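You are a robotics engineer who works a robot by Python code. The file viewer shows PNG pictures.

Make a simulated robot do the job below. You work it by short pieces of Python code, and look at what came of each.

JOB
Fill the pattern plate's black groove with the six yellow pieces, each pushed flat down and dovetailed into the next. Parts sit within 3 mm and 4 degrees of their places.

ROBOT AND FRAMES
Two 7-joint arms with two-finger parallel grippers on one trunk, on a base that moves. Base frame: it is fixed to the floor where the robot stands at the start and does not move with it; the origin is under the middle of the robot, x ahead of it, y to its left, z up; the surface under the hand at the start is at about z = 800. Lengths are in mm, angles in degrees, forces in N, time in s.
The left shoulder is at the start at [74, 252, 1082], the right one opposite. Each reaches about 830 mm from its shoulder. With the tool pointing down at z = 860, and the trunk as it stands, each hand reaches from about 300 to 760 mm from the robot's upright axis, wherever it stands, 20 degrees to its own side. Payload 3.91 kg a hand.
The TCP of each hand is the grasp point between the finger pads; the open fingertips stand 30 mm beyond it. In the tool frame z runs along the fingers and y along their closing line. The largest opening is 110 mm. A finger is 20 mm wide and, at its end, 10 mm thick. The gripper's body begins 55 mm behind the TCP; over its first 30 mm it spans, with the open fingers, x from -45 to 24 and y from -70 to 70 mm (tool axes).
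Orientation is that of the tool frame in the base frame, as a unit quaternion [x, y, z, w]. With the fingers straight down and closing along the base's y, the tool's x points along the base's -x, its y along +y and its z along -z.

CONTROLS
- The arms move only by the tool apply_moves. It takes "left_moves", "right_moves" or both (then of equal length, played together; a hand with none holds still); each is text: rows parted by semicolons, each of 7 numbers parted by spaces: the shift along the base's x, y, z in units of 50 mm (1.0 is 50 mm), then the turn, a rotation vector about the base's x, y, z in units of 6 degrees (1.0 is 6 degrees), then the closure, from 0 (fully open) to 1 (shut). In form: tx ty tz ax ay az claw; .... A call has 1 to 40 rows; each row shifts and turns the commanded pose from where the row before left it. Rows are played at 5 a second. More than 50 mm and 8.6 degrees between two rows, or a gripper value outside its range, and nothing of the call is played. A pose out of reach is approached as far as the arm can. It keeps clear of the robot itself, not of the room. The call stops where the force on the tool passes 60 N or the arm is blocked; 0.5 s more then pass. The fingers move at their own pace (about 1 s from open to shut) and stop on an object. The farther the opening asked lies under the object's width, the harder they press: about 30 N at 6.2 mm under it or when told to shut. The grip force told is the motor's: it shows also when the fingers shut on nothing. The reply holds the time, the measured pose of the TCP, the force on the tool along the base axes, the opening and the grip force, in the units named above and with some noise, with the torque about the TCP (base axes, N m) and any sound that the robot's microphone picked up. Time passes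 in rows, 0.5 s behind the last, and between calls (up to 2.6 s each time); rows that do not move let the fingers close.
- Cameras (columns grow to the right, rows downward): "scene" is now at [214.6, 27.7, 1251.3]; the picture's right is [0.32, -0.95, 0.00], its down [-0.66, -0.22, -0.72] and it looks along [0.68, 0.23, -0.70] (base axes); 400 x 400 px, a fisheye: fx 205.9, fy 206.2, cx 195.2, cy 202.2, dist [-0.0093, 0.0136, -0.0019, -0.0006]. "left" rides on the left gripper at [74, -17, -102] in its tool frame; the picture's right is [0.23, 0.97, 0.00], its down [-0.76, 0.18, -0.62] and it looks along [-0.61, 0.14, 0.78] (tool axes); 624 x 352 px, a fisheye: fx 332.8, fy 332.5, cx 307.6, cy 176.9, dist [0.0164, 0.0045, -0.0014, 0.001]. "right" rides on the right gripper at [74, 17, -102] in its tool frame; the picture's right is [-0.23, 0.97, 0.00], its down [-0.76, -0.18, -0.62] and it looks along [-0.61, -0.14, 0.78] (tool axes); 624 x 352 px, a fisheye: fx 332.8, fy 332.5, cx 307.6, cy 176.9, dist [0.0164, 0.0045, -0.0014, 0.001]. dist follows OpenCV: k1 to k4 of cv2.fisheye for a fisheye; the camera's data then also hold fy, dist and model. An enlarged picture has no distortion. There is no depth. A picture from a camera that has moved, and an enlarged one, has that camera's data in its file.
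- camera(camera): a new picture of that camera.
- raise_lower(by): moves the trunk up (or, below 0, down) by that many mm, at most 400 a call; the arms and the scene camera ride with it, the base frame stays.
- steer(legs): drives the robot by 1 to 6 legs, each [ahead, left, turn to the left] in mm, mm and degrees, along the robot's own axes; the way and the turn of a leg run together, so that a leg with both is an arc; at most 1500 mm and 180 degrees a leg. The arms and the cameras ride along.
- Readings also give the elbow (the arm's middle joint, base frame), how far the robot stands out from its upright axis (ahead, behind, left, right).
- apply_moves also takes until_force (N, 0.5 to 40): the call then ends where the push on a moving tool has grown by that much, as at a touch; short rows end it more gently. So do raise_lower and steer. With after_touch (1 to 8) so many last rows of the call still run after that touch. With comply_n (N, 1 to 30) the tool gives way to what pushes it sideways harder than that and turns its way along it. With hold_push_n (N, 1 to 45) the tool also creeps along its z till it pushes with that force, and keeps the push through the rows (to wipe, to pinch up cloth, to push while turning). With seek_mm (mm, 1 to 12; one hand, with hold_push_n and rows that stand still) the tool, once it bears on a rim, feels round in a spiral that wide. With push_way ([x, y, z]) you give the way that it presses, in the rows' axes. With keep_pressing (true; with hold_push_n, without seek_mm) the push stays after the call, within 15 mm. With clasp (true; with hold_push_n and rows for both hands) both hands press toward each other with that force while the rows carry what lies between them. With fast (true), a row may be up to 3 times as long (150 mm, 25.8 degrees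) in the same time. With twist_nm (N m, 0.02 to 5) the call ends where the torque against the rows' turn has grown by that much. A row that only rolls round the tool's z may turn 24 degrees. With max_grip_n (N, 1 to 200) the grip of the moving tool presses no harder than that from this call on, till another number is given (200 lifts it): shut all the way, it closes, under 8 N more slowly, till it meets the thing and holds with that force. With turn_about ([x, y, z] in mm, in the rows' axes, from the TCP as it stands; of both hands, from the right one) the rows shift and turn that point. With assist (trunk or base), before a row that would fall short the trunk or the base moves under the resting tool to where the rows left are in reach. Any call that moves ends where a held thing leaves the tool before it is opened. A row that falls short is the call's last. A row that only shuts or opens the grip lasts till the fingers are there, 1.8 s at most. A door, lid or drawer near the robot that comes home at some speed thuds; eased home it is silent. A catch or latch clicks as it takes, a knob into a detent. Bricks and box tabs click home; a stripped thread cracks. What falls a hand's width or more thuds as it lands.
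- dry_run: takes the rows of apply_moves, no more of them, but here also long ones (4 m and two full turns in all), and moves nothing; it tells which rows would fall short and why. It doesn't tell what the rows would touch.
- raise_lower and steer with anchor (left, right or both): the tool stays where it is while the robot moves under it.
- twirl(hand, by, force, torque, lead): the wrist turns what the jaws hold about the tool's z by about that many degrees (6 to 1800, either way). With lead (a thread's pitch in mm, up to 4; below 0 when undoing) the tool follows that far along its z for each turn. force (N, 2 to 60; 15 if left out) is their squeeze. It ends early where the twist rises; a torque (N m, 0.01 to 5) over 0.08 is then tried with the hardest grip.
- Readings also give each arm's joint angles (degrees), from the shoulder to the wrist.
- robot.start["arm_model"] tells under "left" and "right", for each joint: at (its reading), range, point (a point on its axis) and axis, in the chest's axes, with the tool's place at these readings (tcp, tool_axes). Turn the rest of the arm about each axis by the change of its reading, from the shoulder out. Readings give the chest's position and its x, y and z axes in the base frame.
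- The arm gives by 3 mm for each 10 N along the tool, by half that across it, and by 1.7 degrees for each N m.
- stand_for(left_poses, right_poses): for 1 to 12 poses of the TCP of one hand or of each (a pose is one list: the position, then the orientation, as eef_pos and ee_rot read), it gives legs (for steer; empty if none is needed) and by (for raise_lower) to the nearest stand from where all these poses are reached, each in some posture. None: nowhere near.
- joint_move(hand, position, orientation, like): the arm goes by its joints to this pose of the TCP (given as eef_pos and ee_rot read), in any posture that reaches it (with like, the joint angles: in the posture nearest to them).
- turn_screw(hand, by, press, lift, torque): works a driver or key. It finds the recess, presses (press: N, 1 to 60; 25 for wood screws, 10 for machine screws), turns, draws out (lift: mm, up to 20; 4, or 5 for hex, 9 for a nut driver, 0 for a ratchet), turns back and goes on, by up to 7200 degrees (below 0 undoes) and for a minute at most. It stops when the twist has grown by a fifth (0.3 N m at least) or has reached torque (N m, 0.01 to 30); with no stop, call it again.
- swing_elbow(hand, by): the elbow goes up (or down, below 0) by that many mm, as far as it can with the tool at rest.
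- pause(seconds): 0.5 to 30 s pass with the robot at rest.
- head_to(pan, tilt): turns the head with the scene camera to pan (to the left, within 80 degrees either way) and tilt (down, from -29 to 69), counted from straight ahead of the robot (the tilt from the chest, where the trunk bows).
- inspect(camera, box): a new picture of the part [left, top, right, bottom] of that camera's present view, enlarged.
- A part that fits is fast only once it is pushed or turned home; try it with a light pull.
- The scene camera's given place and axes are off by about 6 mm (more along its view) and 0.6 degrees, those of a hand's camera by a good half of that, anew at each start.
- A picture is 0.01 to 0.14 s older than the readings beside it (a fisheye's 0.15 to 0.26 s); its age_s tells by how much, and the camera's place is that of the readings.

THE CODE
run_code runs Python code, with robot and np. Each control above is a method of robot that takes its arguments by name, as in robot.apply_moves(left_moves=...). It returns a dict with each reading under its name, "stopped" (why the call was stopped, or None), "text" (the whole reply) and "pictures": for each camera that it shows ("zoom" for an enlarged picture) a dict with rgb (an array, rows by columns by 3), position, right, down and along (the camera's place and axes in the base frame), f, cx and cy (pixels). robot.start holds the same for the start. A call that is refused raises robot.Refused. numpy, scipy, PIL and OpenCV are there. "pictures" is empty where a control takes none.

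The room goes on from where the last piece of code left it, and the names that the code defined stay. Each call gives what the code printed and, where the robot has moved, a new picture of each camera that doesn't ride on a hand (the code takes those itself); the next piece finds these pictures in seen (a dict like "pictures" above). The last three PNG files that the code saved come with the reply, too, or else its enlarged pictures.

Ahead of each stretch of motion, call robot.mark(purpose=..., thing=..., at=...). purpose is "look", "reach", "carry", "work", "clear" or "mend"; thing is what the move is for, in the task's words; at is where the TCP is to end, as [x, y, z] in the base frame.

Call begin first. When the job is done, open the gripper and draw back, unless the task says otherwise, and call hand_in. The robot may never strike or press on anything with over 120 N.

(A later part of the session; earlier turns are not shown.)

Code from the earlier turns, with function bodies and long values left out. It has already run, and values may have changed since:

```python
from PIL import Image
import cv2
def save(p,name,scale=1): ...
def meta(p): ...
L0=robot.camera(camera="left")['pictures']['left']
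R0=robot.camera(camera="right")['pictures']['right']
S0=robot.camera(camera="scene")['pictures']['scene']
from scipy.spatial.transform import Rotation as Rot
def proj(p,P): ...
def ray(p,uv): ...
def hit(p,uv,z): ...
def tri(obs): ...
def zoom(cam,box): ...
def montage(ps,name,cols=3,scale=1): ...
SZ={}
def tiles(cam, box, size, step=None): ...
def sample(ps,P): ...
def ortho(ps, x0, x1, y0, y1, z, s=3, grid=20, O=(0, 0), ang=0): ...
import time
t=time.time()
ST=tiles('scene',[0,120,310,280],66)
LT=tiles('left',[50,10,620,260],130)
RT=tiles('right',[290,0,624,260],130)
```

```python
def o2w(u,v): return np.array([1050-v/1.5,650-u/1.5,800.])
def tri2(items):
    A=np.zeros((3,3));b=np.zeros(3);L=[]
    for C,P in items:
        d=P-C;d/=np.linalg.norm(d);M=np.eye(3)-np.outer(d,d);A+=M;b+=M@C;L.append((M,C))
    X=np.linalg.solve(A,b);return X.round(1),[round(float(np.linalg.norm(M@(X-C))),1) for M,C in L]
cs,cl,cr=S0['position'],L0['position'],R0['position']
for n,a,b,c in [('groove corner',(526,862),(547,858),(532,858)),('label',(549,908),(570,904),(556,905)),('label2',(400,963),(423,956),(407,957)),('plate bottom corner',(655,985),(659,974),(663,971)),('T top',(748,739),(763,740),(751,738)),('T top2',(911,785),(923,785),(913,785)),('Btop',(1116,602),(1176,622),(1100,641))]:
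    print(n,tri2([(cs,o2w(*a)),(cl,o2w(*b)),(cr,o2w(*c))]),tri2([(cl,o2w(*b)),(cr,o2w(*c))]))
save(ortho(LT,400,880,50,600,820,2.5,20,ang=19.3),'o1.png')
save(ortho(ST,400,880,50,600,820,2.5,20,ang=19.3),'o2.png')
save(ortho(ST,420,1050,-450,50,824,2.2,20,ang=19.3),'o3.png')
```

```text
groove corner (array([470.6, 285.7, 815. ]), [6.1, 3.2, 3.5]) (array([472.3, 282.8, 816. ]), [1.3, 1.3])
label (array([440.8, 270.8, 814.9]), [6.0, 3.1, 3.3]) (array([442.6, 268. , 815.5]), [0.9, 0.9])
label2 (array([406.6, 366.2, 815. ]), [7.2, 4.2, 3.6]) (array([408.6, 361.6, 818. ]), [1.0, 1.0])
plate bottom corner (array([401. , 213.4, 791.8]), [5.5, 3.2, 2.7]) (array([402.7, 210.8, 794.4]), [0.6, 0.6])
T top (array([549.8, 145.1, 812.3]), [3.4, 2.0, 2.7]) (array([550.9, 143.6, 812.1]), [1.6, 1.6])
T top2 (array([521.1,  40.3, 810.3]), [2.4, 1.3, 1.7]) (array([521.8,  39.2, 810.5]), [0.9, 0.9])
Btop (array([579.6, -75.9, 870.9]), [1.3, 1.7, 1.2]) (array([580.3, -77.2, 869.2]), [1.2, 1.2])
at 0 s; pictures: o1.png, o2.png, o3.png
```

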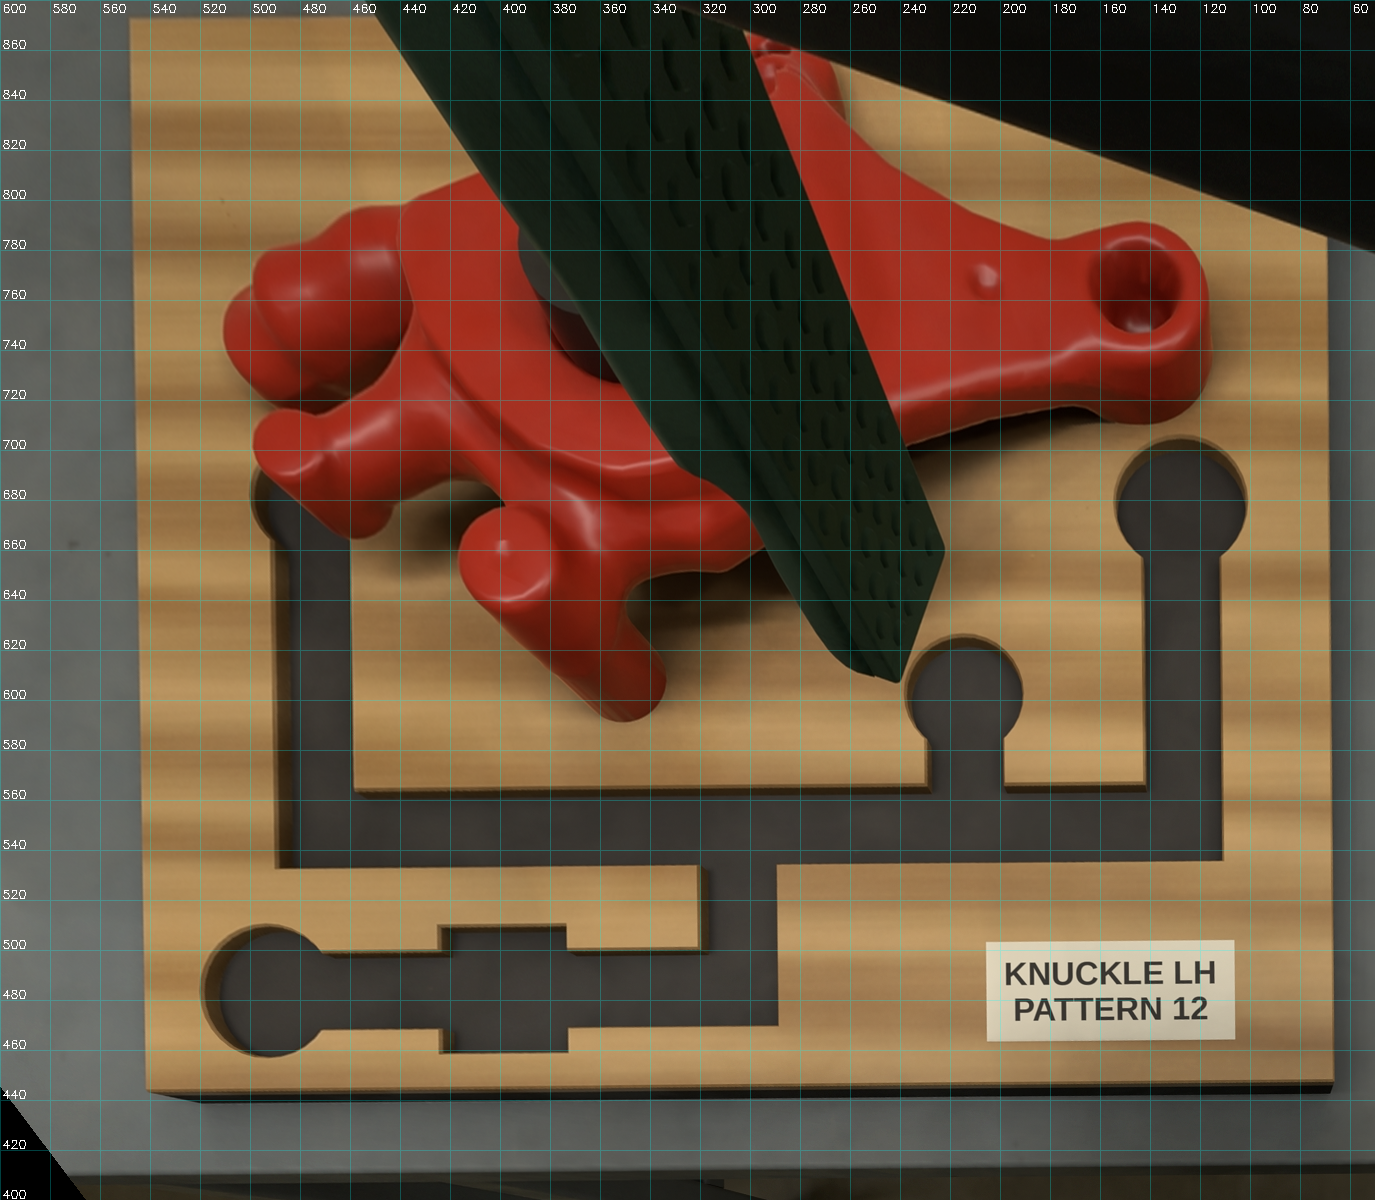

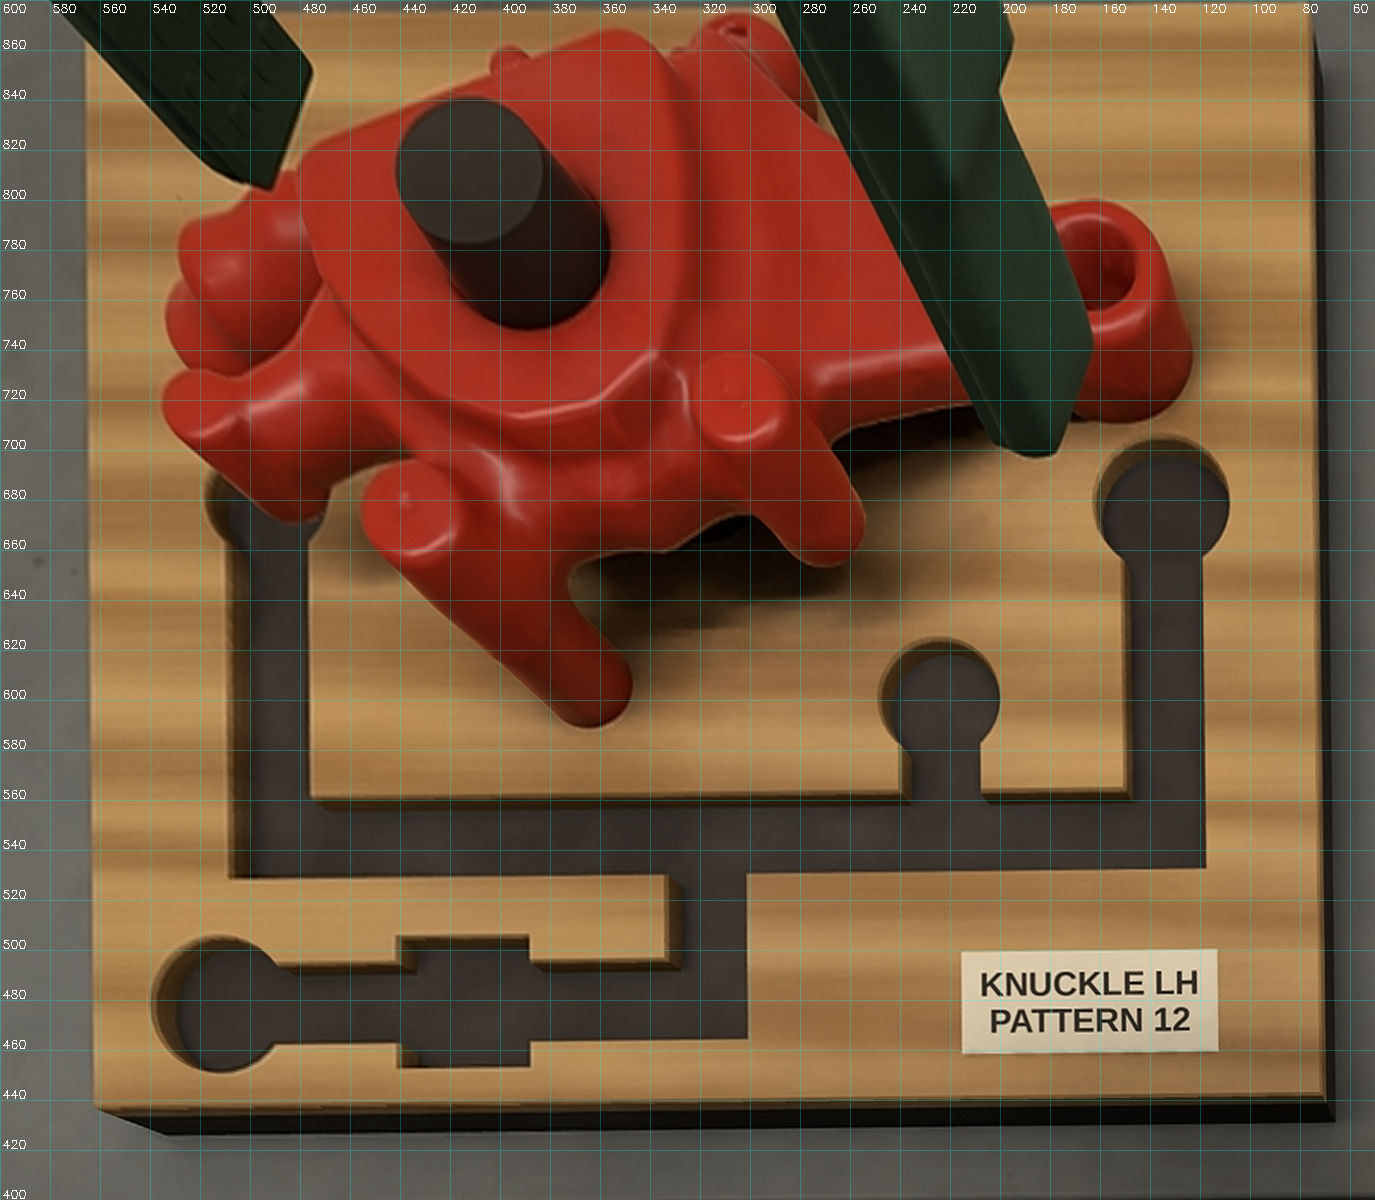

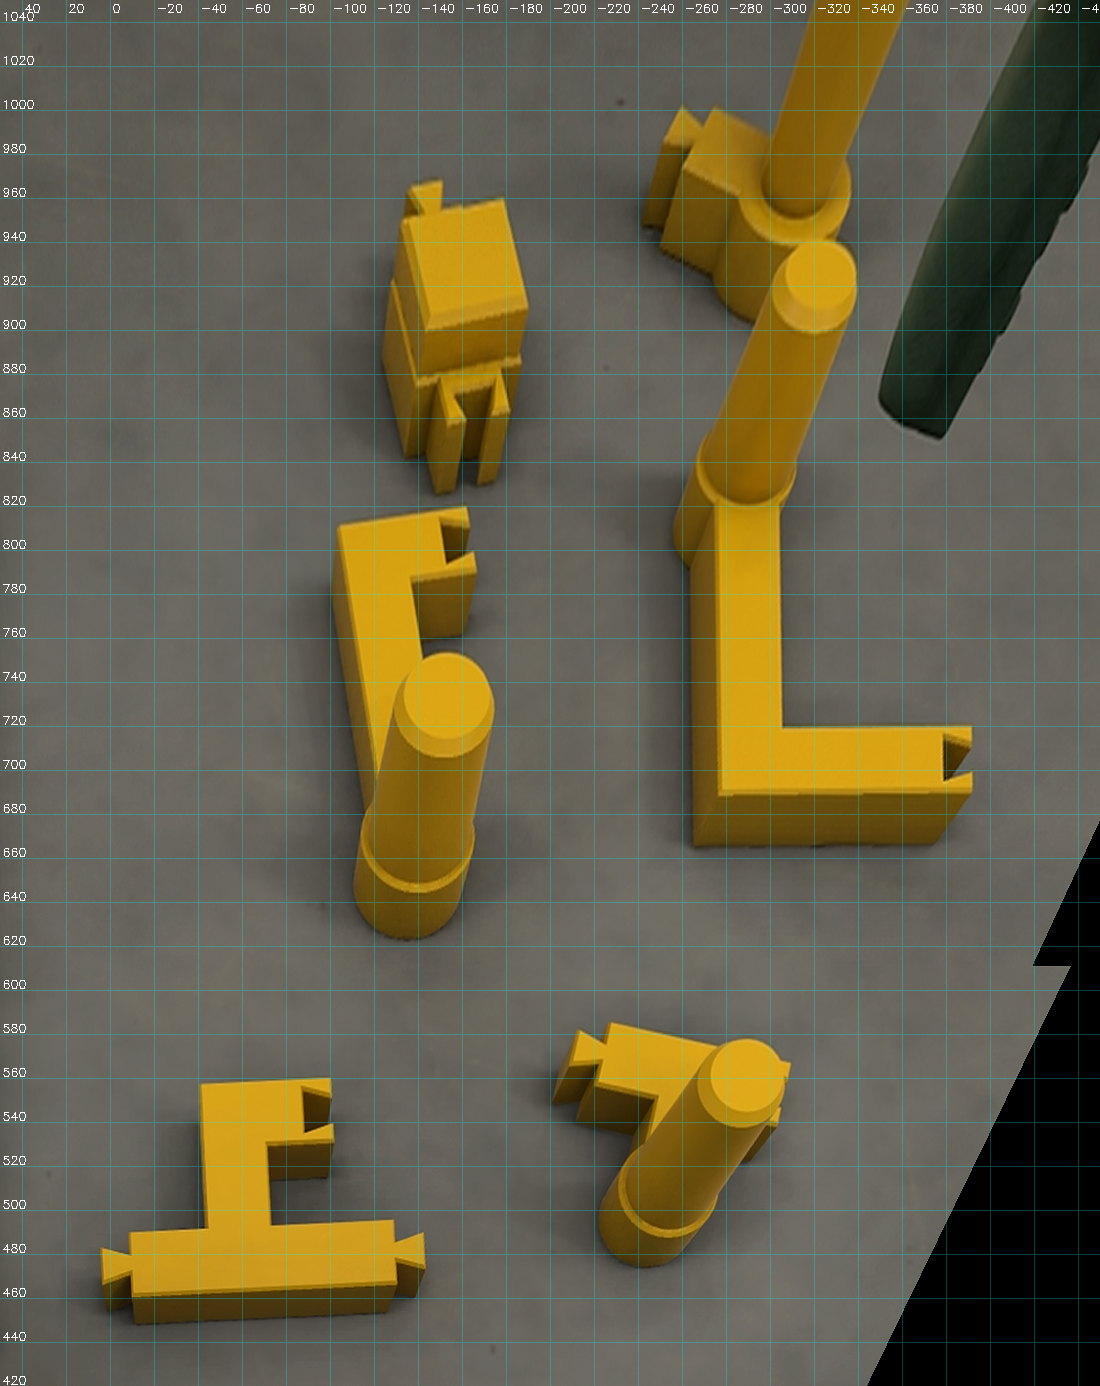

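```python
ANG=19.3
def t2w(a,b,ang=None):
    t=np.radians(ANG if ang is None else ang); return np.array([np.cos(t)*a-np.sin(t)*b,np.sin(t)*a+np.cos(t)*b])
def w2t(x,y):
    t=np.radians(ANG); return np.array([np.cos(t)*x+np.sin(t)*y,-np.sin(t)*x+np.cos(t)*y])
RD=Rot.from_quat([0,1,0,0])
def down(yaw): return Rot.from_euler('z',yaw,degrees=True)*RD
def pose(a,b,z,yaw): return [*map(float,t2w(a,b)),float(z),*map(float,down(yaw+ANG).as_quat())]
picks=dict(T=(518,-60),B=(565,-235),C=(735,-125),D=(780,-295),E=(890,-150),F=(965,-315))
places=dict(T=(518,307),B=(550,190),C=(610,127),D=(610,478),E=(485,400),F=(485,495))
for n in picks:
    for h in ('left','right'):
        r=robot.stand_for(**{h+'_poses':[pose(*picks[n],835,0),pose(*places[n],850,0)]})
        print(n,h,r['text'] if isinstance(r,dict) else r)
for h in ('left','right'):
    r=robot.stand_for(**{h+'_poses':[pose(*picks[n],835,0) for n in picks]+[pose(*places[n],850,0) for n in picks]})
    print(h,r)
```

```text
T left legs: []
by: 0.0
T right legs: [[75.0, 300.0, 0.0]]
by: 0.0
B left legs: [[75.0, -75.0, 0.0]]
by: 0.0
B right legs: [[75.0, 225.0, 0.0]]
by: 0.0
C left legs: [[150.0, -75.0, 0.0]]
by: 0.0
C right legs: [[225.0, 150.0, 0.0]]
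by: 0.0
D left legs: [[300.0, -75.0, 0.0]]
by: 0.0
D right legs: [[225.0, 375.0, 0.0], [0.0, 0.0, 30.0]]
by: 0.0
E left legs: [[300.0, -75.0, 0.0]]
by: 0.0
E right legs: [[150.0, 150.0, 0.0], [0.0, 0.0, 60.0]]
by: 0.0
F left legs: [[300.0, -75.0, 0.0], [0.0, 0.0, -30.0]]
by: 0.0
F right legs: [[225.0, 225.0, 0.0], [0.0, 0.0, 60.0]]
by: 100.0
left {'stopped': None, 'text': 'legs: None\nby: None', 'legs': None, 'by': None, 'pictures': {}}
right {'stopped': None, 'text': 'legs: None\nby: None', 'legs': None, 'by': None, 'pictures': {}}
at 0 s; pictures: scene
```

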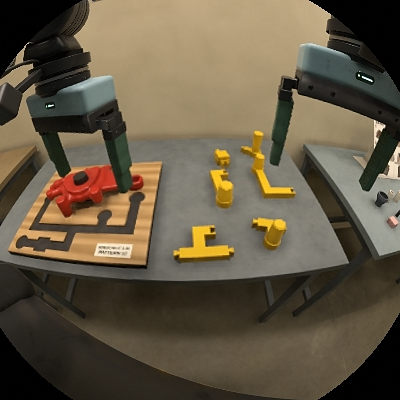

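```python
for a,b in [(900,0),(950,0),(1000,0),(1050,0),(1100,0),(1150,0),(1250,0),(965,-315)]:
    r=robot.stand_for(left_poses=[pose(a,b,850,0)])
    print(a,b,r['legs'],r['by'], None if not r['legs'] else w2t(*r['legs'][0][:2]).round())
r=robot.dry_run(left_moves="8 0 -5.4 0 0 0 0");print(r['text'])
r=robot.dry_run(left_moves="7 0 -5.4 0 0 0 0");print(r['text'])
r=robot.dry_run(left_moves="6.5 0 -5.4 0 0 0 0");print(r)
```

```text
900 0 [[300.0, 0.0, 0.0]] 0.0 [283. -99.]
950 0 [[300.0, 0.0, 0.0], [0.0, 0.0, -15.0]] 0.0 [283. -99.]
1000 0 [[300.0, 0.0, 0.0], [0.0, 0.0, -15.0]] 0.0 [283. -99.]
1050 0 [[375.0, 0.0, 0.0], [0.0, 0.0, -15.0]] 100.0 [ 354. -124.]
1100 0 [[375.0, 0.0, 0.0], [0.0, 0.0, -15.0]] 100.0 [ 354. -124.]
1150 0 None None None
1250 0 None None None
965 -315 [[300.0, -75.0, 0.0], [0.0, 0.0, -30.0]] 0.0 [ 258. -170.]
left hand would fall short: row 1 (row 1: joint 2 at its end (1 is at the shoulder); short by 187.0 mm and 0.0 degrees; no clear posture reaches the last pose from here; it does with the base 100.0 mm ahead and 0.0 to the left; with assist the robot looks for a place from which the rows are in reach)
left hand would fall short: row 1 (row 1: joint 2 at its end (1 is at the shoulder); short by 130.0 mm and 0.0 degrees; the last pose is in reach with the trunk moved by -50.0 mm; with assist the robot looks for a place from which the rows are in reach)
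{'stopped': None, 'text': 'left hand would fall short: row 1 (row 1: joint 2 at its end (1 is at the shoulder); short by 100.0 mm and 0.0 degrees; another posture of the arm reaches the last pose; with assist the robot looks for a place from which the rows are in reach)', 'left hand would fall short': 'row 1 (row 1: joint 2 at its end (1 is at the shoulder); short by 100.0 mm and 0.0 degrees; another posture of the arm reaches the last pose; with assist the robot looks for a place from which the rows are in reach)', 'pictures': {}}
at 0 s; pictures: scene
```

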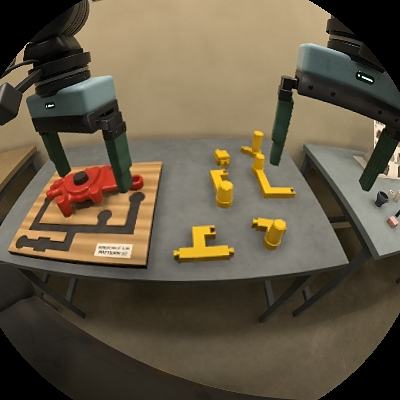

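```python
from scipy.optimize import least_squares
AM=robot.start['arm_model']['left']
AT=np.array(AM['at']);RNG=np.array(AM['range']);PT=np.array(AM['point']);AX=np.array(AM['axis']);AX/=np.linalg.norm(AX,axis=1)[:,None]
def rodr(a,t):
    K=np.array([[0,-a[2],a[1]],[a[2],0,-a[0]],[-a[1],a[0],0]]);return np.eye(3)+np.sin(t)*K+(1-np.cos(t))*K@K
def fk(q,chest):
    R=np.eye(3);t=np.zeros(3);pts=[]
    for i in range(7):
        pts.append(R@PT[i]+t)
        Ri=rodr(AX[i],np.radians(q[i]-AT[i]));t=t+R@(PT[i]-Ri@PT[i]);R=R@Ri
    p=R@np.array(AM['tcp'])+t;Rt=R@np.array(AM['tool_axes']).T
    cp,cR=chest
    return cp+cR@p,cR@Rt,[cp+cR@x for x in pts]
def chest_of(r): return np.array(r['chest position']),np.array(r['chest axes']).T
CH0=chest_of(robot.start)
print(fk(AT,CH0))
def chest_at(x,y,h):
    Rz=Rot.from_euler('z',h,degrees=True).as_matrix();return np.array([x,y,0])+Rz@CH0[0],Rz@CH0[1]
MID=RNG.mean(1);HALF=(RNG[:,1]-RNG[:,0])/2
def ik(P,chest,q0,wm=3.0):
    p=np.array(P[:3]);Rg=Rot.from_quat(P[3:]).as_matrix()
    def f(q):
        a,R,_=fk(q,chest)
        return np.r_[a-p,200*Rot.from_matrix(R@Rg.T).as_rotvec(),wm*((q-MID)/HALF)**3]
    s=least_squares(f,np.clip(q0,RNG[:,0]+1,RNG[:,1]-1),bounds=(RNG[:,0],RNG[:,1]),max_nfev=60)
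    return s.x,np.linalg.norm(s.fun[:6])
rng=np.random.default_rng(0)
def iks(P,chest,n=14):
    out=[]
    for k in range(n):
        q,e=ik(P,chest,MID+HALF*rng.uniform(-.8,.8,7))
        if e<1.5 and not any(np.abs(q-o).max()<15 for o in out): out.append(q)
    return sorted(out,key=lambda q:-np.min(HALF-np.abs(q-MID)))
np.set_printoptions(precision=2,suppress=True,linewidth=160)
for nm,ab,z,yaws in [('Tpick',picks['T'],835,(0,180,90,-90)),('Tplace',places['T'],850,(0,180,90,-90)),('Bpick',picks['B'],835,(76,-104)),('Bplace',places['B'],850,(90,-90))]:
    for yw in yaws:
        for q in iks(pose(*ab,z,yw),CH0):
            print(nm,yw,q.round(0),'margin %.0f'%np.min(HALF-np.abs(q-MID)),'elbow',fk(q,CH0)[2][3].round())
```

```text
(array([ 368.18972,  226.2    , 1116.04814]), array([[-1.00000024e+00, -1.57786000e-03,  9.43260000e-04],
       [-1.60000000e-03,  1.00000000e+00, -1.00000000e-04],
       [-9.43260000e-04, -1.01980000e-04, -1.00000024e+00]]), [array([  73.344,  182.   , 1081.8  ]), array([  73.344,  252.   , 1081.8  ]), array([  98.90126,  323.1    , 1147.05802]), array([ 182.06974,  472.6    , 1308.01378]), array([ 254.10786,  400.6    , 1321.89758]), array([ 368.02612,  226.2    , 1306.0703 ]), array([ 367.97688,  226.2    , 1251.03596])])
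Tpick 0 [120.  30. -98.  99. -92.  82. -91.] margin 33 elbow [ 377.  390. 1072.]
Tpick 0 [118.  30. -95.  99.  86. -84.  89.] margin 31 elbow [ 376.  391. 1061.]
Tpick 180 [120.  30. -98.  99. -92.  82.  89.] margin 33 elbow [ 377.  390. 1071.]
Tpick 180 [118.  30. -95.  99.  86. -84. -91.] margin 31 elbow [ 377.  391. 1062.]
Tpick 90 [120.  29. -98.  99. -92.  82.  -1.] margin 33 elbow [ 377.  390. 1071.]
Tpick 90 [  90.   24.  -58.   99.   63. -110.  172.] margin 0 elbow [351. 363. 932.]
Tpick -90 [118.  30. -95.  99.  86. -84.  -1.] margin 31 elbow [ 376.  391. 1061.]
Tpick -90 [  90.   24.  -58.   99. -117.  110.  172.] margin 0 elbow [351. 363. 932.]
Tpick -90 [ 148.   15. -138.   99.  -63.   50.  172.] margin 0 elbow [ 373.  319. 1212.]
Tplace 0 [ 74.  89. -51. 118.  86. -84.  49.] margin 26 elbow [ 107.  584. 1074.]
Tplace 0 [ 16. 105.  -3. 118.  95. -67.  49.] margin 26 elbow [ 125.  574. 1157.]
Tplace 0 [  15.  107.   -3.  118.  -84.   65. -132.] margin 26 elbow [ 128.  571. 1166.]
Tplace 0 [141. -16. 118. 118.  82.  62. 103.] margin 7 elbow [ 385.  187. 1182.]
Tplace 0 [139. -17. 116. 118. -97. -64. -77.] margin 6 elbow [ 387.  182. 1173.]
Tplace 180 [  16.  104.   -2.  118.   94.  -68. -131.] margin 26 elbow [ 123.  575. 1151.]
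Tplace 180 [ 15. 109.  -4. 118. -83.  63.  48.] margin 26 elbow [ 131.  568. 1174.]
Tplace 180 [ 76.  89. -52. 118. -94.  84.  49.] margin 26 elbow [ 107.  584. 1074.]
Tplace 180 [142. -16. 118. 118.  82.  61. -76.] margin 7 elbow [ 385.  188. 1184.]
Tplace 180 [139. -17. 116. 118. -96. -64. 103.] margin 6 elbow [ 388.  181. 1170.]
Tplace 90 [ 74.  89. -50. 118.  86. -84. 139.] margin 26 elbow [ 107.  584. 1074.]
Tplace 90 [ 15. 107.  -4. 118.  96. -65. 138.] margin 26 elbow [ 129.  570. 1168.]
Tplace 90 [ 15. 109.  -4. 118. -83.  63. -42.] margin 26 elbow [ 131.  568. 1174.]
Tplace 90 [ 76.  89. -52. 118. -94.  84. -41.] margin 26 elbow [ 107.  584. 1074.]
Tplace 90 [139. -17. 116. 118. -97. -64.  13.] margin 6 elbow [ 387.  182. 1172.]
Tplace 90 [ 137.  -18.  114.  118.   85.   66. -167.] margin 5 elbow [ 389.  177. 1161.]
Tplace -90 [ 74.  89. -50. 118.  86. -84. -41.] margin 26 elbow [ 107.  584. 1074.]
Tplace -90 [ 16. 105.  -3. 118.  95. -67. -42.] margin 26 elbow [ 125.  574. 1157.]
Tplace -90 [ 14. 112.  -6. 118. -81.  60. 137.] margin 26 elbow [ 137.  562. 1190.]
Tplace -90 [142. -16. 118. 118.  82.  61.  14.] margin 7 elbow [ 385.  188. 1184.]
Bpick 76 [114.  -6. -88.  46.  84. -87. 147.] margin 17 elbow [ 399.  189. 1044.]
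Bpick 76 [117.  -6. -95.  46. -89.  84. -32.] margin 17 elbow [ 401.  189. 1058.]
Bpick -104 [115.  -6. -90.  46.  85. -86. -32.] margin 17 elbow [ 400.  189. 1047.]
Bpick -104 [117.  -6. -96.  46. -89.  84. 148.] margin 17 elbow [ 401.  189. 1058.]
Bplace 90 [112.  70. -87. 114. -95.  87. -26.] margin 28 elbow [ 216.  554. 1061.]
Bplace 90 [-22. 121.  35. 114. -81.  63. -27.] margin 26 elbow [ 235.  530. 1174.]
Bplace 90 [109.  69. -83. 114.  84. -88. 153.] margin 19 elbow [ 215.  553. 1055.]
Bplace 90 [ 157.  -18.  143.  114.   65.   44. -139.] margin 4 elbow [ 348.  164. 1251.]
Bplace -90 [110.  70. -85. 114.  85. -87. -27.] margin 28 elbow [ 215.  553. 1058.]
Bplace -90 [-23. 119.  37. 114.  98. -65. -27.] margin 28 elbow [ 233.  533. 1167.]
Bplace -90 [-19. 123.  31. 114. -79.  61. 152.] margin 20 elbow [ 238.  524. 1185.]
Bplace -90 [111.  70. -85. 114. -95.  87. 153.] margin 19 elbow [ 215.  554. 1058.]
Bplace -90 [155. -21. 140. 114.  68.  47.  39.] margin 2 elbow [ 350.  151. 1240.]
at 0 s; pictures: none, as the robot has not moved
```

```python
def zoom_at(cam,P,half,base=None):
    if base is None: base=robot.camera(camera=cam)['pictures'][cam]
    u,v=proj(base,P);H,W=base['rgb'].shape[:2]
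    u=min(max(u,half),W-half);v=min(max(v,half),H-half)
    return zoom(cam,[u-half,v-half,u+half,v+half])
a=zoom_at('left',[*t2w(500,330),818],40,L0);b=zoom_at('left',[*t2w(590,200),818],40,L0)
c=zoom_at('right',[*t2w(520,-80),815],40,R0);d=zoom_at('right',[*t2w(545,-255),815],45,R0)
print([ (p['f'],p['rgb'].shape) for p in (a,b,c,d)])
montage([a,b,c,d],'m1.png',2)
```

```text
[(1618.4, (624, 624, 3)), (2323.9, (624, 624, 3)), (1948.0, (624, 624, 3)), (2192.6, (624, 624, 3))]
at 0 s; pictures: m1.png
```

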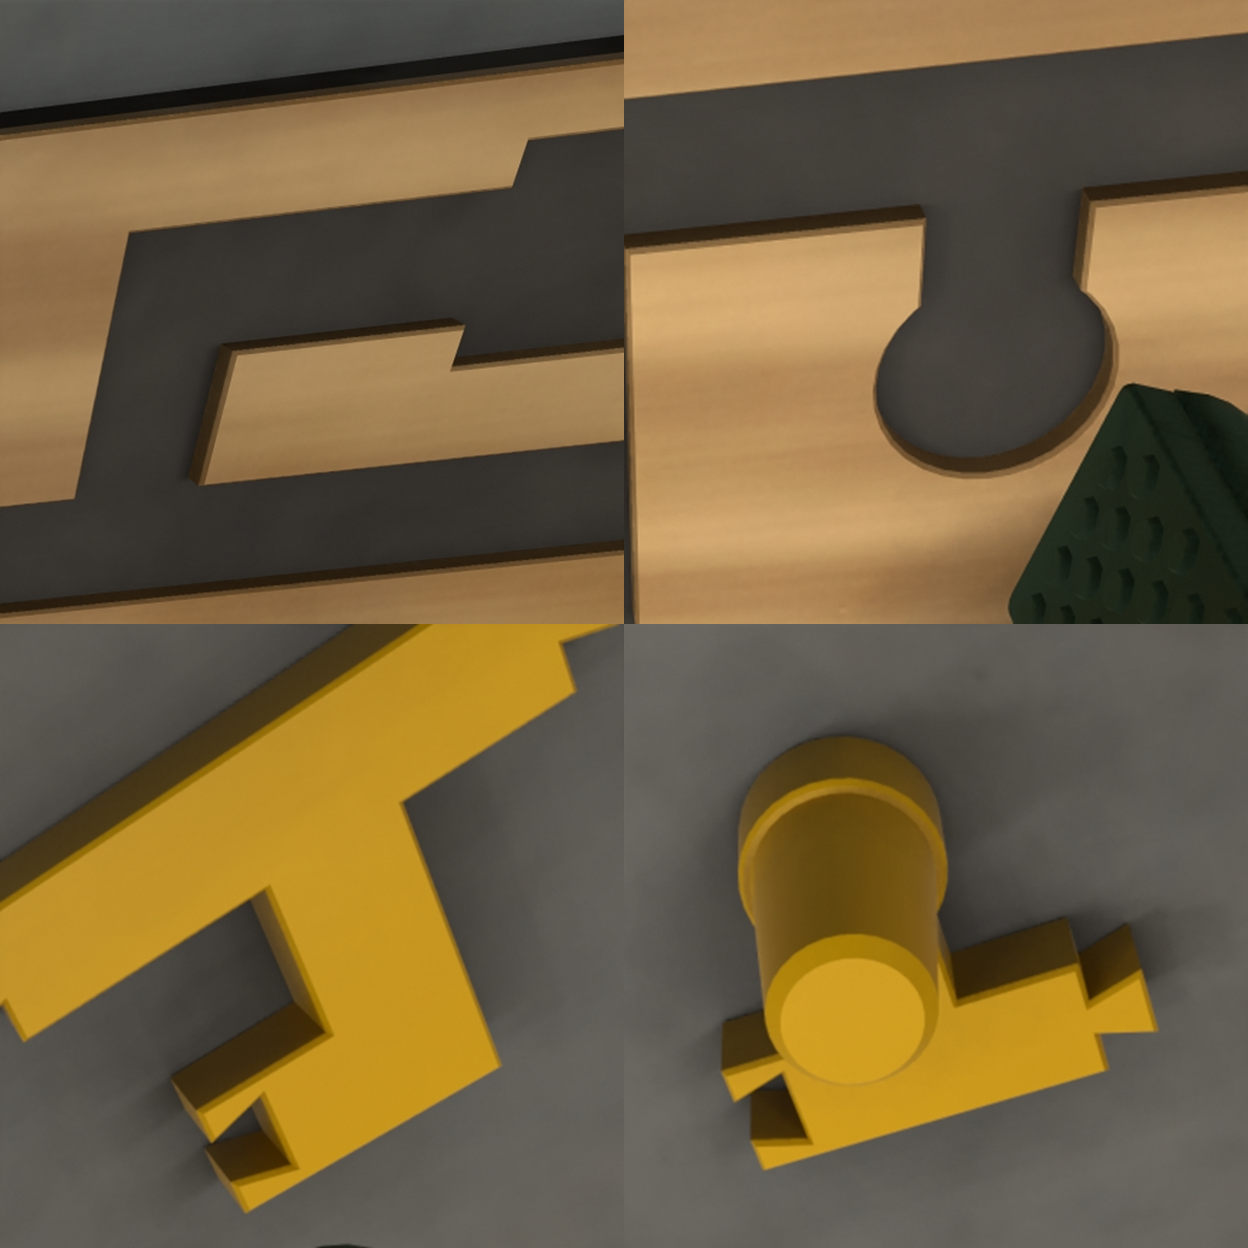

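```python
src=r'''
import numpy as np, cv2
from scipy.spatial.transform import Rotation as Rot
from scipy.optimize import least_squares
from scipy.ndimage import map_coordinates, gaussian_filter1d
def arc(cx,cy,r,t0,t1,n=14):
    t=np.linspace(t0,t1,n+1);return list(zip(cx+r*np.cos(t),cy+r*np.sin(t)))
def male(V,x,y,s):   # end at y, pointing along s*y ; CCW order
    p=[(x+s*V['mn'],y),(x+s*V['mh'],y+s*V['ml']),(x-s*V['mh'],y+s*V['ml']),(x-s*V['mn'],y)];return p
def fem(V,x,y,s):
    return [(x+s*V['fn'],y),(x+s*V['fh'],y-s*V['fl']),(x-s*V['fh'],y-s*V['fl']),(x-s*V['fn'],y)]
def end(V,kind,x,y,s):
    w=V['w'];return [(x+s*w,y)]+(male if kind=='m' else fem)(V,x,y,s)+[(x-s*w,y)]
def knob(cx,cy,r,w,d):  # circle at the end of a bar heading d (rad)
    e=np.pi-np.arcsin(w/r);return arc(cx,cy,r,d-e,d+e,24)
def outline(n,V):
    w=V['w'];L=V['aL']
    if n=='T': o=end(V,'m',0,V['T1'],1)+[(-w,w),(L+w,w)]+end(V,'f',L,V['T2'],1)+[(L-w,-w),(-w,-w)]+end(V,'m',0,V['T0'],-1)
    if n=='B': b=V['bB'];o=end(V,'f',0,V['B1'],1)+end(V,'m',0,V['B0'],-1)+[(w,b-w)]+knob(V['aB'],b,V['rB'],w,0)+[(w,b+w)]
    if n=='C': b=V['bC'];o=end(V,'f',0,V['C1'],1)+[(-w,b-w)]+knob(V['aC'],b,V['rC'],w,0)+[(w,b+w)]
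    if n=='D': b=V['bD'];o=end(V,'f',0,V['D0'],-1)+[(w,b-w)]+knob(V['aD'],b,V['rD'],w,0)+[(-w,b+w)]
    if n=='E':
        b=V['bE'];p=V['pE'];q=V['qE']
        o=end(V,'f',L,V['E1'],1)+[(L-w,b+q),(L-p,b+q),(L-p,b-q),(L-w,b-q)]+end(V,'m',L,V['E0'],-1)+[(L+w,b-q),(L+p,b-q),(L+p,b+q),(L+w,b+q)]
    if n=='F': o=end(V,'m',L,V['F0'],-1)+knob(L,V['bF'],V['rF'],w,np.pi/2)
    if n=='G':
        g=V['g'];w=w+g;b=V['bE'];p=V['pE']+g;q=V['qE']+g
        o=[(-w,V['bC']-w)]+knob(V['aC'],V['bC'],V['rC']+g,w,0)+[(w,V['bC']+w),(w,V['bB']-w)]+knob(V['aB'],V['bB'],V['rB']+g,w,0)+[(w,V['bB']+w),(w,V['bD']-w)]+knob(V['aD'],V['bD'],V['rD']+g,w,0)+[(-w,V['bD']+w),(-w,w),(L+w,w),(L+w,b-q),(L+p,b-q),(L+p,b+q),(L+w,b+q)]+knob(L,V['bF'],V['rF']+g,w,np.pi/2)+[(L-w,b+q),(L-p,b+q),(L-p,b-q),(L-w,b-q),(L-w,-w),(-w,-w)]
    return np.array(o,float)
def cone(n,V):
    if n in 'BCD': return (V['a'+n],V['b'+n],V['k0'+n],V['k1'+n],V['h'+n],V['kc'])
    if n=='F': return (V['aL'],V['bF'],V['k0F'],V['k1F'],V['hF'],V['kcF'])
BEV=0.8
def hmap(n,V,s=4):
    o=outline(n,V);lo=o.min(0)-3;sz=((o.max(0)+3-lo)*s).astype(int)
    m=np.zeros((sz[1],sz[0]),np.uint8);cv2.fillPoly(m,[np.round((o-lo)*s*16).astype(np.int32)],1,shift=4)
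    h=m*float(V['H']);Y,X=np.mgrid[:sz[1],:sz[0]];X=X/s+lo[0];Y=Y/s+lo[1]
    c=cone(n,V)
    if c:
        r=np.hypot(X-c[0],Y-c[1]);hh=V['H']+np.clip((c[2]-r)/max(c[2]-c[3],1e-3),0,1)*(c[4]-V['H']);h=np.where(r<max(c[2],c[3]),hh,h)
    if n=='E': h=np.where((abs(X-V['aL'])<V['uE'])&(abs(Y-V['bE'])<V['vE']),V['hE'],h)
    def f(P):
        i=np.round((P[...,0]-lo[0])*s).astype(int);j=np.round((P[...,1]-lo[1])*s).astype(int)
        ok=(i>=0)&(j>=0)&(i<sz[0])&(j<sz[1]);return np.where(ok,h[j.clip(0,sz[1]-1),i.clip(0,sz[0]-1)],0)
    return f
def layout(n,V,step):
    o=outline(n,V);d=np.roll(o,-1,0)-o;l=np.linalg.norm(d,axis=1);I=[];F=[]
    for i in range(len(o)):
        k=max(1,int((l[i]-2.5)/step));I+=[i]*k;F+=list((1.5+(np.arange(k)+.5)/k*(l[i]-3))/l[i])
    return np.array(I),np.array(F)
def points(n,V,lay,C):
    # model edge points (object frame) seen from C: point, tangent, outward way, kind
    # kinds: 0 top rim, 1 foot, 2 other silhouette ; G: 5 rim, 6 floor line
    o=outline(n,V);d=np.roll(o,-1,0)-o;I,F=lay
    p=o[I]+d[I]*F[:,None];t=d[I]/np.linalg.norm(d[I],axis=1)[:,None];nn=np.c_[t[:,1],-t[:,0]]
    if n=='G': nn=-nn
    H=0. if n=='G' else V['H'];N=len(p)
    sl=((C[:2]-p)*nn).sum(1)/(C[2]-H)
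    hid=sl<-1
    top=np.c_[p-nn*BEV*hid[:,None],np.where(hid,H,H-BEV)]
    T=np.c_[t,np.zeros(N)];O=np.c_[nn,np.zeros(N)]
    if n=='G':
        return np.r_[top,np.c_[p,np.full(N,-V['dep'])]],np.r_[T,T],np.r_[O,O],np.r_[np.full(N,5),np.full(N,6)],np.r_[sl,sl]
    Ps=[top,np.c_[p,np.full(N,V['zb'])]];Ts=[T,T];Os=[O,O];Ks=[np.zeros(N,int),np.ones(N,int)];Ss=[sl,sl]
    c=cone(n,V)
    if c:
        th=np.linspace(0,2*np.pi,28,endpoint=False);e=np.c_[np.cos(th),np.sin(th)];pp=np.array(c[:2])+c[3]*e
        s2=((C[:2]-pp)*e).sum(1)/max(C[2]-c[4],1);h2=s2<-1
        Ps.append(np.c_[pp-e*c[5]*h2[:,None],np.where(h2,c[4],c[4]-c[5])]);Ts.append(np.c_[-e[:,1],e[:,0],0*th]);Os.append(np.c_[e,0*th]);Ks.append(np.full(28,2));Ss.append(s2)
        z=np.linspace(V['H']+4,c[4]-c[5]-3,9);k=(c[3]-c[2])/(c[4]-c[5]-V['H']);r=c[2]+k*(z-V['H'])
        v=C[:2]-np.array(c[:2]);D=np.linalg.norm(v);rc=c[2]+k*(C[2]-V['H']);al=np.arccos(np.clip(rc/D,-1,1))
        for sg in (1,-1):
            a=np.arctan2(v[1],v[0])+sg*al;e=np.array([np.cos(a),np.sin(a)])
            Ps.append(np.c_[np.array(c[:2])+r[:,None]*e,z]);Ts.append(np.tile([k*e[0],k*e[1],1],(9,1)));Os.append(np.tile([*e,0],(9,1)));Ks.append(np.full(9,2));Ss.append(np.full(9,-.5))
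    if n=='E':
        for e,hw,hl in (((1,0),V['uE'],V['vE']),((-1,0),V['uE'],V['vE']),((0,1),V['vE'],V['uE']),((0,-1),V['vE'],V['uE'])):
            e=np.array(e,float);tt=np.array([-e[1],e[0]]);pp=np.array([V['aL'],V['bE']])+e*hw+np.linspace(-.8,.8,9)[:,None]*hl*tt
            s2=((C[:2]-pp)@e)/(C[2]-V['hE']);h2=s2<-1
            Ps.append(np.c_[pp-e*V['kcF']*h2[:,None],np.where(h2,V['hE'],V['hE']-V['kcF'])]);Ts.append(np.tile([*tt,0],(9,1)));Os.append(np.tile([*e,0],(9,1)));Ks.append(np.full(9,0));Ss.append(s2)
    return np.concatenate(Ps),np.concatenate(Ts),np.concatenate(Os),np.concatenate(Ks),np.concatenate(Ss)
def camera_of(p,V):
    c=p['cam'];R=np.c_[p['right'],p['down'],p['along']]
    pos=p['position']+R@np.array([V[c+k] for k in ('_x','_y','_z')])
    R=R@Rot.from_rotvec(np.radians([V[c+k] for k in ('_rx','_ry','_rz')])).as_matrix()
    s=p.get('shot')
    if s and s+'_x' in V:
        pos=pos+np.array([V[s+k] for k in ('_x','_y','_z')]);R=Rot.from_rotvec(np.radians([V[s+k] for k in ('_rx','_ry','_rz')])).as_matrix()@R
    return pos,R
def corrected(p,V):
    pos,R=camera_of(p,V);q=dict(p);q.update(position=pos,right=R[:,0],down=R[:,1],along=R[:,2]);return q
REF=dict(T=(-33,0),B=(0,-92),C=(65,-180),D=(55,171),E=(-66,94),F=(-66,190),G=(0,0))
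def pose_of(inst,V):
    R=Rot.from_rotvec(np.radians([V.get(inst+'_rx',0),V.get(inst+'_ry',0),0])).as_matrix()@Rot.from_euler('z',V[inst+'_rz'],degrees=True).as_matrix()
    t=np.array([V[inst+'_x'],V[inst+'_y'],V.get(inst+'_z',V['zt'])])
    return R,t-R@np.array([*REF[inst[0]],0.])
def pin(p,pos,R,P):
    d=(P-pos)@R;z=np.maximum(d[:,2],1e-3);return np.c_[p['cx']+p['f']*d[:,0]/z,p['cy']+p['f']*d[:,1]/z]
def chans(p):
    if 'ch' not in p:
        a=cv2.GaussianBlur(p['rgb'].astype(np.float32),(0,0),0.7);p['ch']=a
    return p['ch']
def is_yel(c): return ((c[...,0]-c[...,2])/(c[...,0]+c[...,2]+1)>0.56)&(c[...,1]/(c[...,0]+1)>0.5)&(c[...,0]>35)
def is_wood(c):
    s=(c[...,0]-c[...,2])/(c[...,0]+c[...,2]+1);return (s>0.22)&(s<0.55)&(c[...,1]/(c[...,0]+1)>0.55)&(c[...,1]<c[...,0]*.92)&(c[...,0]>50)
def is_grey(c):
    s=(c[...,0]-c[...,2])/(c[...,0]+c[...,2]+1);return (s<0.25)&(c[...,1]<c[...,0]*1.07+0.5)&(c[...,0]>22)
def match(p,inst,V,rng_mm=3.,step=3.,occl=()):
    n=inst[0];pos,Rc=camera_of(p,V);R,t=pose_of(inst,V);C=R.T@(pos-t)
    lay=layout(n,V,step);P,T,O,K,S=points(n,V,lay,C)
    W=P@R.T+t;uv=pin(p,pos,Rc,W);h,w=p['rgb'].shape[:2]
    ok=(uv[:,0]>6)&(uv[:,1]>6)&(uv[:,0]<w-7)&(uv[:,1]<h-7)&(((W-pos)@Rc)[:,2]>10)
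    ok&=~(((K==1)&(S<0.06))|((K==6)&(S<0.15))|((K==2)&(S>0))|((K==0)&(S>-0.01)&(S<0.06)))
    if not ok.any(): return None
    sil=np.ones(len(P),bool)
    if n!='G':
        f=hmap(n,V);Q=P+O*1.0;dv=C-Q;dv/=np.linalg.norm(dv,axis=1)[:,None]
        Q2=np.where(((K==0)|(K==2))[:,None]&(abs(T[:,2:3])<.5),P+[0,0,BEV+.3+3*0]+np.where(K==2,3.,0)[:,None]*[0,0,1]+np.where((K==0)&(P[:,2]>V['H']+1),2.,0)[:,None]*[0,0,1],Q)
        ss=np.arange(1.,170,1.);X=Q2[:,None]+dv[:,None]*ss[None,:,None];ok&=~((X[...,2]<f(X)).any(1))
        Q3=P+O*1.5+np.where(abs(T[:,2])<.5,1.5+2.5*((K==2)|(P[:,2]>V['H']+1)),0)[:,None]*[0,0,1]
        X=Q3[:,None]-dv[:,None]*ss[None,:,None];sil=~(((X[...,2]<f(X))&(X[...,2]>0)).any(1))|(K==1)
        inner=(K==0)&(S>0);ok&=sil|inner;sil&=~inner
    for oi in occl:
        if oi==inst: continue
        R2,t2=pose_of(oi,V);f=hmap(oi[0],V)
        for off in (-1.5,1.5):
            Q=(W+off*O@R.T-t2)@R2;dv=R2.T@(pos-t2)-Q;dv/=np.linalg.norm(dv,axis=1)[:,None]
            X=Q[:,None]+dv[:,None]*np.arange(1.5,200,1.5)[None,:,None];ok&=~(((X[...,2]<f(X))&(X[...,2]>0)).any(1))
    idx=np.where(ok)[0]
    if not len(idx): return None
    u=uv[idx];tt=pin(p,pos,Rc,W[idx]+0.2*T[idx]@R.T)-u;tt/=np.linalg.norm(tt,axis=1)[:,None];nn=np.c_[tt[:,1],-tt[:,0]]
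    oo=pin(p,pos,Rc,W[idx]+0.2*O[idx]@R.T)-u;nn*=np.sign((nn*oo).sum(1))[:,None]
    dv=W[idx]-pos;pn=np.cross(dv,T[idx]@R.T);pn/=np.linalg.norm(pn,axis=1)[:,None]
    sc=np.abs(((pin(p,pos,Rc,W[idx]+0.2*pn)-u)*nn).sum(1))/0.2   # px per mm
    M=int(np.ceil(rng_mm*np.median(sc)))+8;s=np.arange(-M,M+1.);a=chans(p)
    prof=0
    for k in (-1.5,0,1.5):
        X=(u[:,None]+nn[:,None]*s[None,:,None]+tt[:,None]*k).astype(np.float32)
        prof=prof+cv2.remap(a,X[...,0],X[...,1],cv2.INTER_LINEAR,borderMode=cv2.BORDER_REPLICATE)/3
    keep=[];off=[]
    for j,i in enumerate(idx):
        c=prof[j];k=K[i];m=np.arange(6,len(s)-6)
        if k==5:
            ch=c[:,0];bw=int(max(4,min(6,sc[j]*1.5)))
            if S[i]>0.05:
                ch=np.log(c[:,0]+8)*60;good=is_wood(c[m-bw])&(c[m+2,0]<0.6*c[m-bw,0])&(c[m+2,1]<c[m+2,0]*1.02)&(c[m+2,1]>c[m+2,0]*.45)
            else: good=is_wood(c[m-4])&is_grey(c[m+5])
            th=4
        elif k==6:
            ch=100*(c[:,0]-c[:,2])/(c[:,0]+c[:,2]+1);good=(ch[m-3]>28)&is_grey(c[m+4])&(c[m-3,0]<2*c[m+4,0]);th=2.5
        elif sil[i]:
            ch=c[:,0]*.5+c[:,1]*.5-c[:,2]*1.6;good=is_yel(c[m-4])&(is_grey(c[m+5])|is_wood(c[m+5]));th=3
        else:
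            ch=np.log(c[:,0]+8)*100;good=is_yel(c[m-4])&is_yel(c[m+3]);th=2.5
        g=-np.gradient(gaussian_filter1d(ch,0.8));gm=np.where(good&(g[m]>=g[m-1])&(g[m]>=g[m+1]),g[m],0)
        b=gm.argmax()
        if gm[b]<th: continue
        b=m[b];den=g[b-1]-2*g[b]+g[b+1];keep.append(j);off.append(s[b]+(0.5*(g[b-1]-g[b+1])/den if den<0 else 0))
    if not keep: return None
    keep=np.array(keep);off=np.array(off)
    return dict(p=p,inst=inst,lay=lay,idx=idx[keep],uv=u[keep]+nn[keep]*off[:,None],n=nn[keep],sc=sc[keep],K=K[idx[keep]],sil=sil[idx[keep]])
def resid(ms,V,split=False):
    out=[];cache={}
    for m in ms:
        p=m['p'];key=(p['cam'],p.get('shot'),m['inst'],len(m['lay'][0]))
        if key not in cache:
            pos,Rc=camera_of(p,V);R,t=pose_of(m['inst'],V)
            cache[key]=(pos,Rc,points(m['inst'][0],V,m['lay'],R.T@(pos-t))[0]@R.T+t)
        pos,Rc,W=cache[key]
        out.append(((m['uv']-pin(p,pos,Rc,W[m['idx']]))*m['n']).sum(1)/m['sc'])
    return out if split else np.concatenate(out)
def solve(ms,V,free,prior={},sig=0.25,wt=0.35,nfev=12):
    x0=np.array([V[k] for k in free],float);pk=[k for k in free if k in prior]
    def f(dx):
        U=dict(V);U.update(zip(free,x0+dx));r=resid(ms,U)/sig
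        r=np.sign(r)*np.sqrt(np.log1p(r*r))*wt*sig/0.25
        return np.r_[r,[(U[k]-prior[k][0])/prior[k][1] for k in pk],dx*0.01]
    def jac(dx):
        f0=f(dx);return np.stack([(f(dx+1e-3*e)-f0)/1e-3 for e in np.eye(len(dx))],1)
    s=least_squares(f,np.zeros(len(free)),jac,max_nfev=nfev,ftol=1e-4)
    V.update(zip(free,map(float,x0+s.x)));sd=np.sqrt(np.diag(np.linalg.inv(s.jac.T@s.jac)))
    return dict(zip(free,sd))
def overlay(p,insts,V,ms=()):
    im=p['rgb'].copy();pos,Rc=camera_of(p,V)
    for inst in insts:
        n=inst[0];R,t=pose_of(inst,V);P,T,O,K,S=points(n,V,layout(n,V,1.),R.T@(pos-t))
        uv=pin(p,pos,Rc,(P@R.T+t)[~(((K==1)|(K==6))&(S<0))])
        for u,v in uv:
            if 0<=u<im.shape[1] and 0<=v<im.shape[0]: cv2.circle(im,(int(round(u)),int(round(v))),0 if im.shape[0]<500 else 1,(0,255,255) if n=='G' else (0,80,255),-1)
    for m in ms:
        if m['p'] is p:
            for u,v in m['uv']: cv2.circle(im,(int(round(u)),int(round(v))),1,(255,0,255),-1)
    return im
'''
open('fitlib.py','w').write(src);exec(src)
V=dict(w=14.,g=1.7,H=22.,dep=6.,zb=0.8,mn=4.,mh=8.,ml=13.,fn=6.,fh=10.5,fl=13.,aL=-66.,T0=-49.,T1=70.5,T2=44.5,bB=-92.,aB=52.5,rB=22.,B1=-50.,B0=-134.5,bC=-180.,aC=130.,rC=25.,C1=-135.5,bD=171.,aD=134.,rD=22.,D0=71.5,bE=94.,pE=24.,qE=24.,E0=45.5,E1=138.,bF=190.,rF=25.,F0=139.,uE=22.5,vE=22.5,hE=40.,kc=3.,kcF=2.,
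 k0B=19.5,k1B=16.5,hB=76.,k0C=22.5,k1C=19.,hC=76.,k0D=19.5,k1D=16.5,hD=76.,k0F=16.,k1F=18.,hF=100.,zt=793.)
for c in ('scene','left','right'):
    for k in ('x','y','z','rx','ry','rz'): V[c+'_'+k]=0.
for ps,c in ((ST,'scene'),(LT,'left'),(RT,'right')):
    for p in ps: p['cam']=c;p['shot']=c+'0'
def setpose(inst,xy,yaw,z=None):
    V[inst+'_x'],V[inst+'_y']=map(float,xy[:2]);V[inst+'_rz']=float(yaw)
    if z is not None: V[inst+'_z']=float(z)
def rez(ab,z0,z1,C): 
    P=np.r_[t2w(*ab),z0];return C+(P-C)*(z1-C[2])/(z0-C[2])
setpose('G',rez((550,305.5),820,816,cl),19.75,816)
def matches(ps,insts,rng_mm,step=3.,occl=()):
    return [m for p in ps for i in insts for m in [match(p,i,V,rng_mm,step,occl)] if m]
GP=['g','aL','bB','aB','rB','bC','aC','rC','bD','aD','bE','pE','qE','bF','rF','dep']
for rg in (3,1.2):
    ms=matches(LT,['G'],rg);sd=solve(ms,V,['G_x','G_y','G_rz']+GP);r=resid(ms,V);print(len(r),np.median(abs(r)))
print({k:round(V[k],2) for k in ['G_x','G_y','G_rz']+GP})
big=sorted(ms,key=lambda m:-len(m['idx']))[:4]
montage([overlay(m['p'],['G'],V,ms) for m in big],'m1.png',2)
```

```text
2408 0.08971389101149232
2410 0.08121637521631186
{'G_x': 419.44, 'G_y': 472.43, 'G_rz': 19.78, 'g': 1.49, 'aL': -65.35, 'bB': -92.17, 'aB': 52.24, 'rB': 22.01, 'bC': -180.56, 'aC': 128.79, 'rC': 25.0, 'bD': 170.94, 'aD': 134.47, 'bE': 95.11, 'pE': 24.08, 'qE': 23.8, 'bF': 190.14, 'rF': 25.03, 'dep': 6.13}
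at 0 s; pictures: m1.png
```

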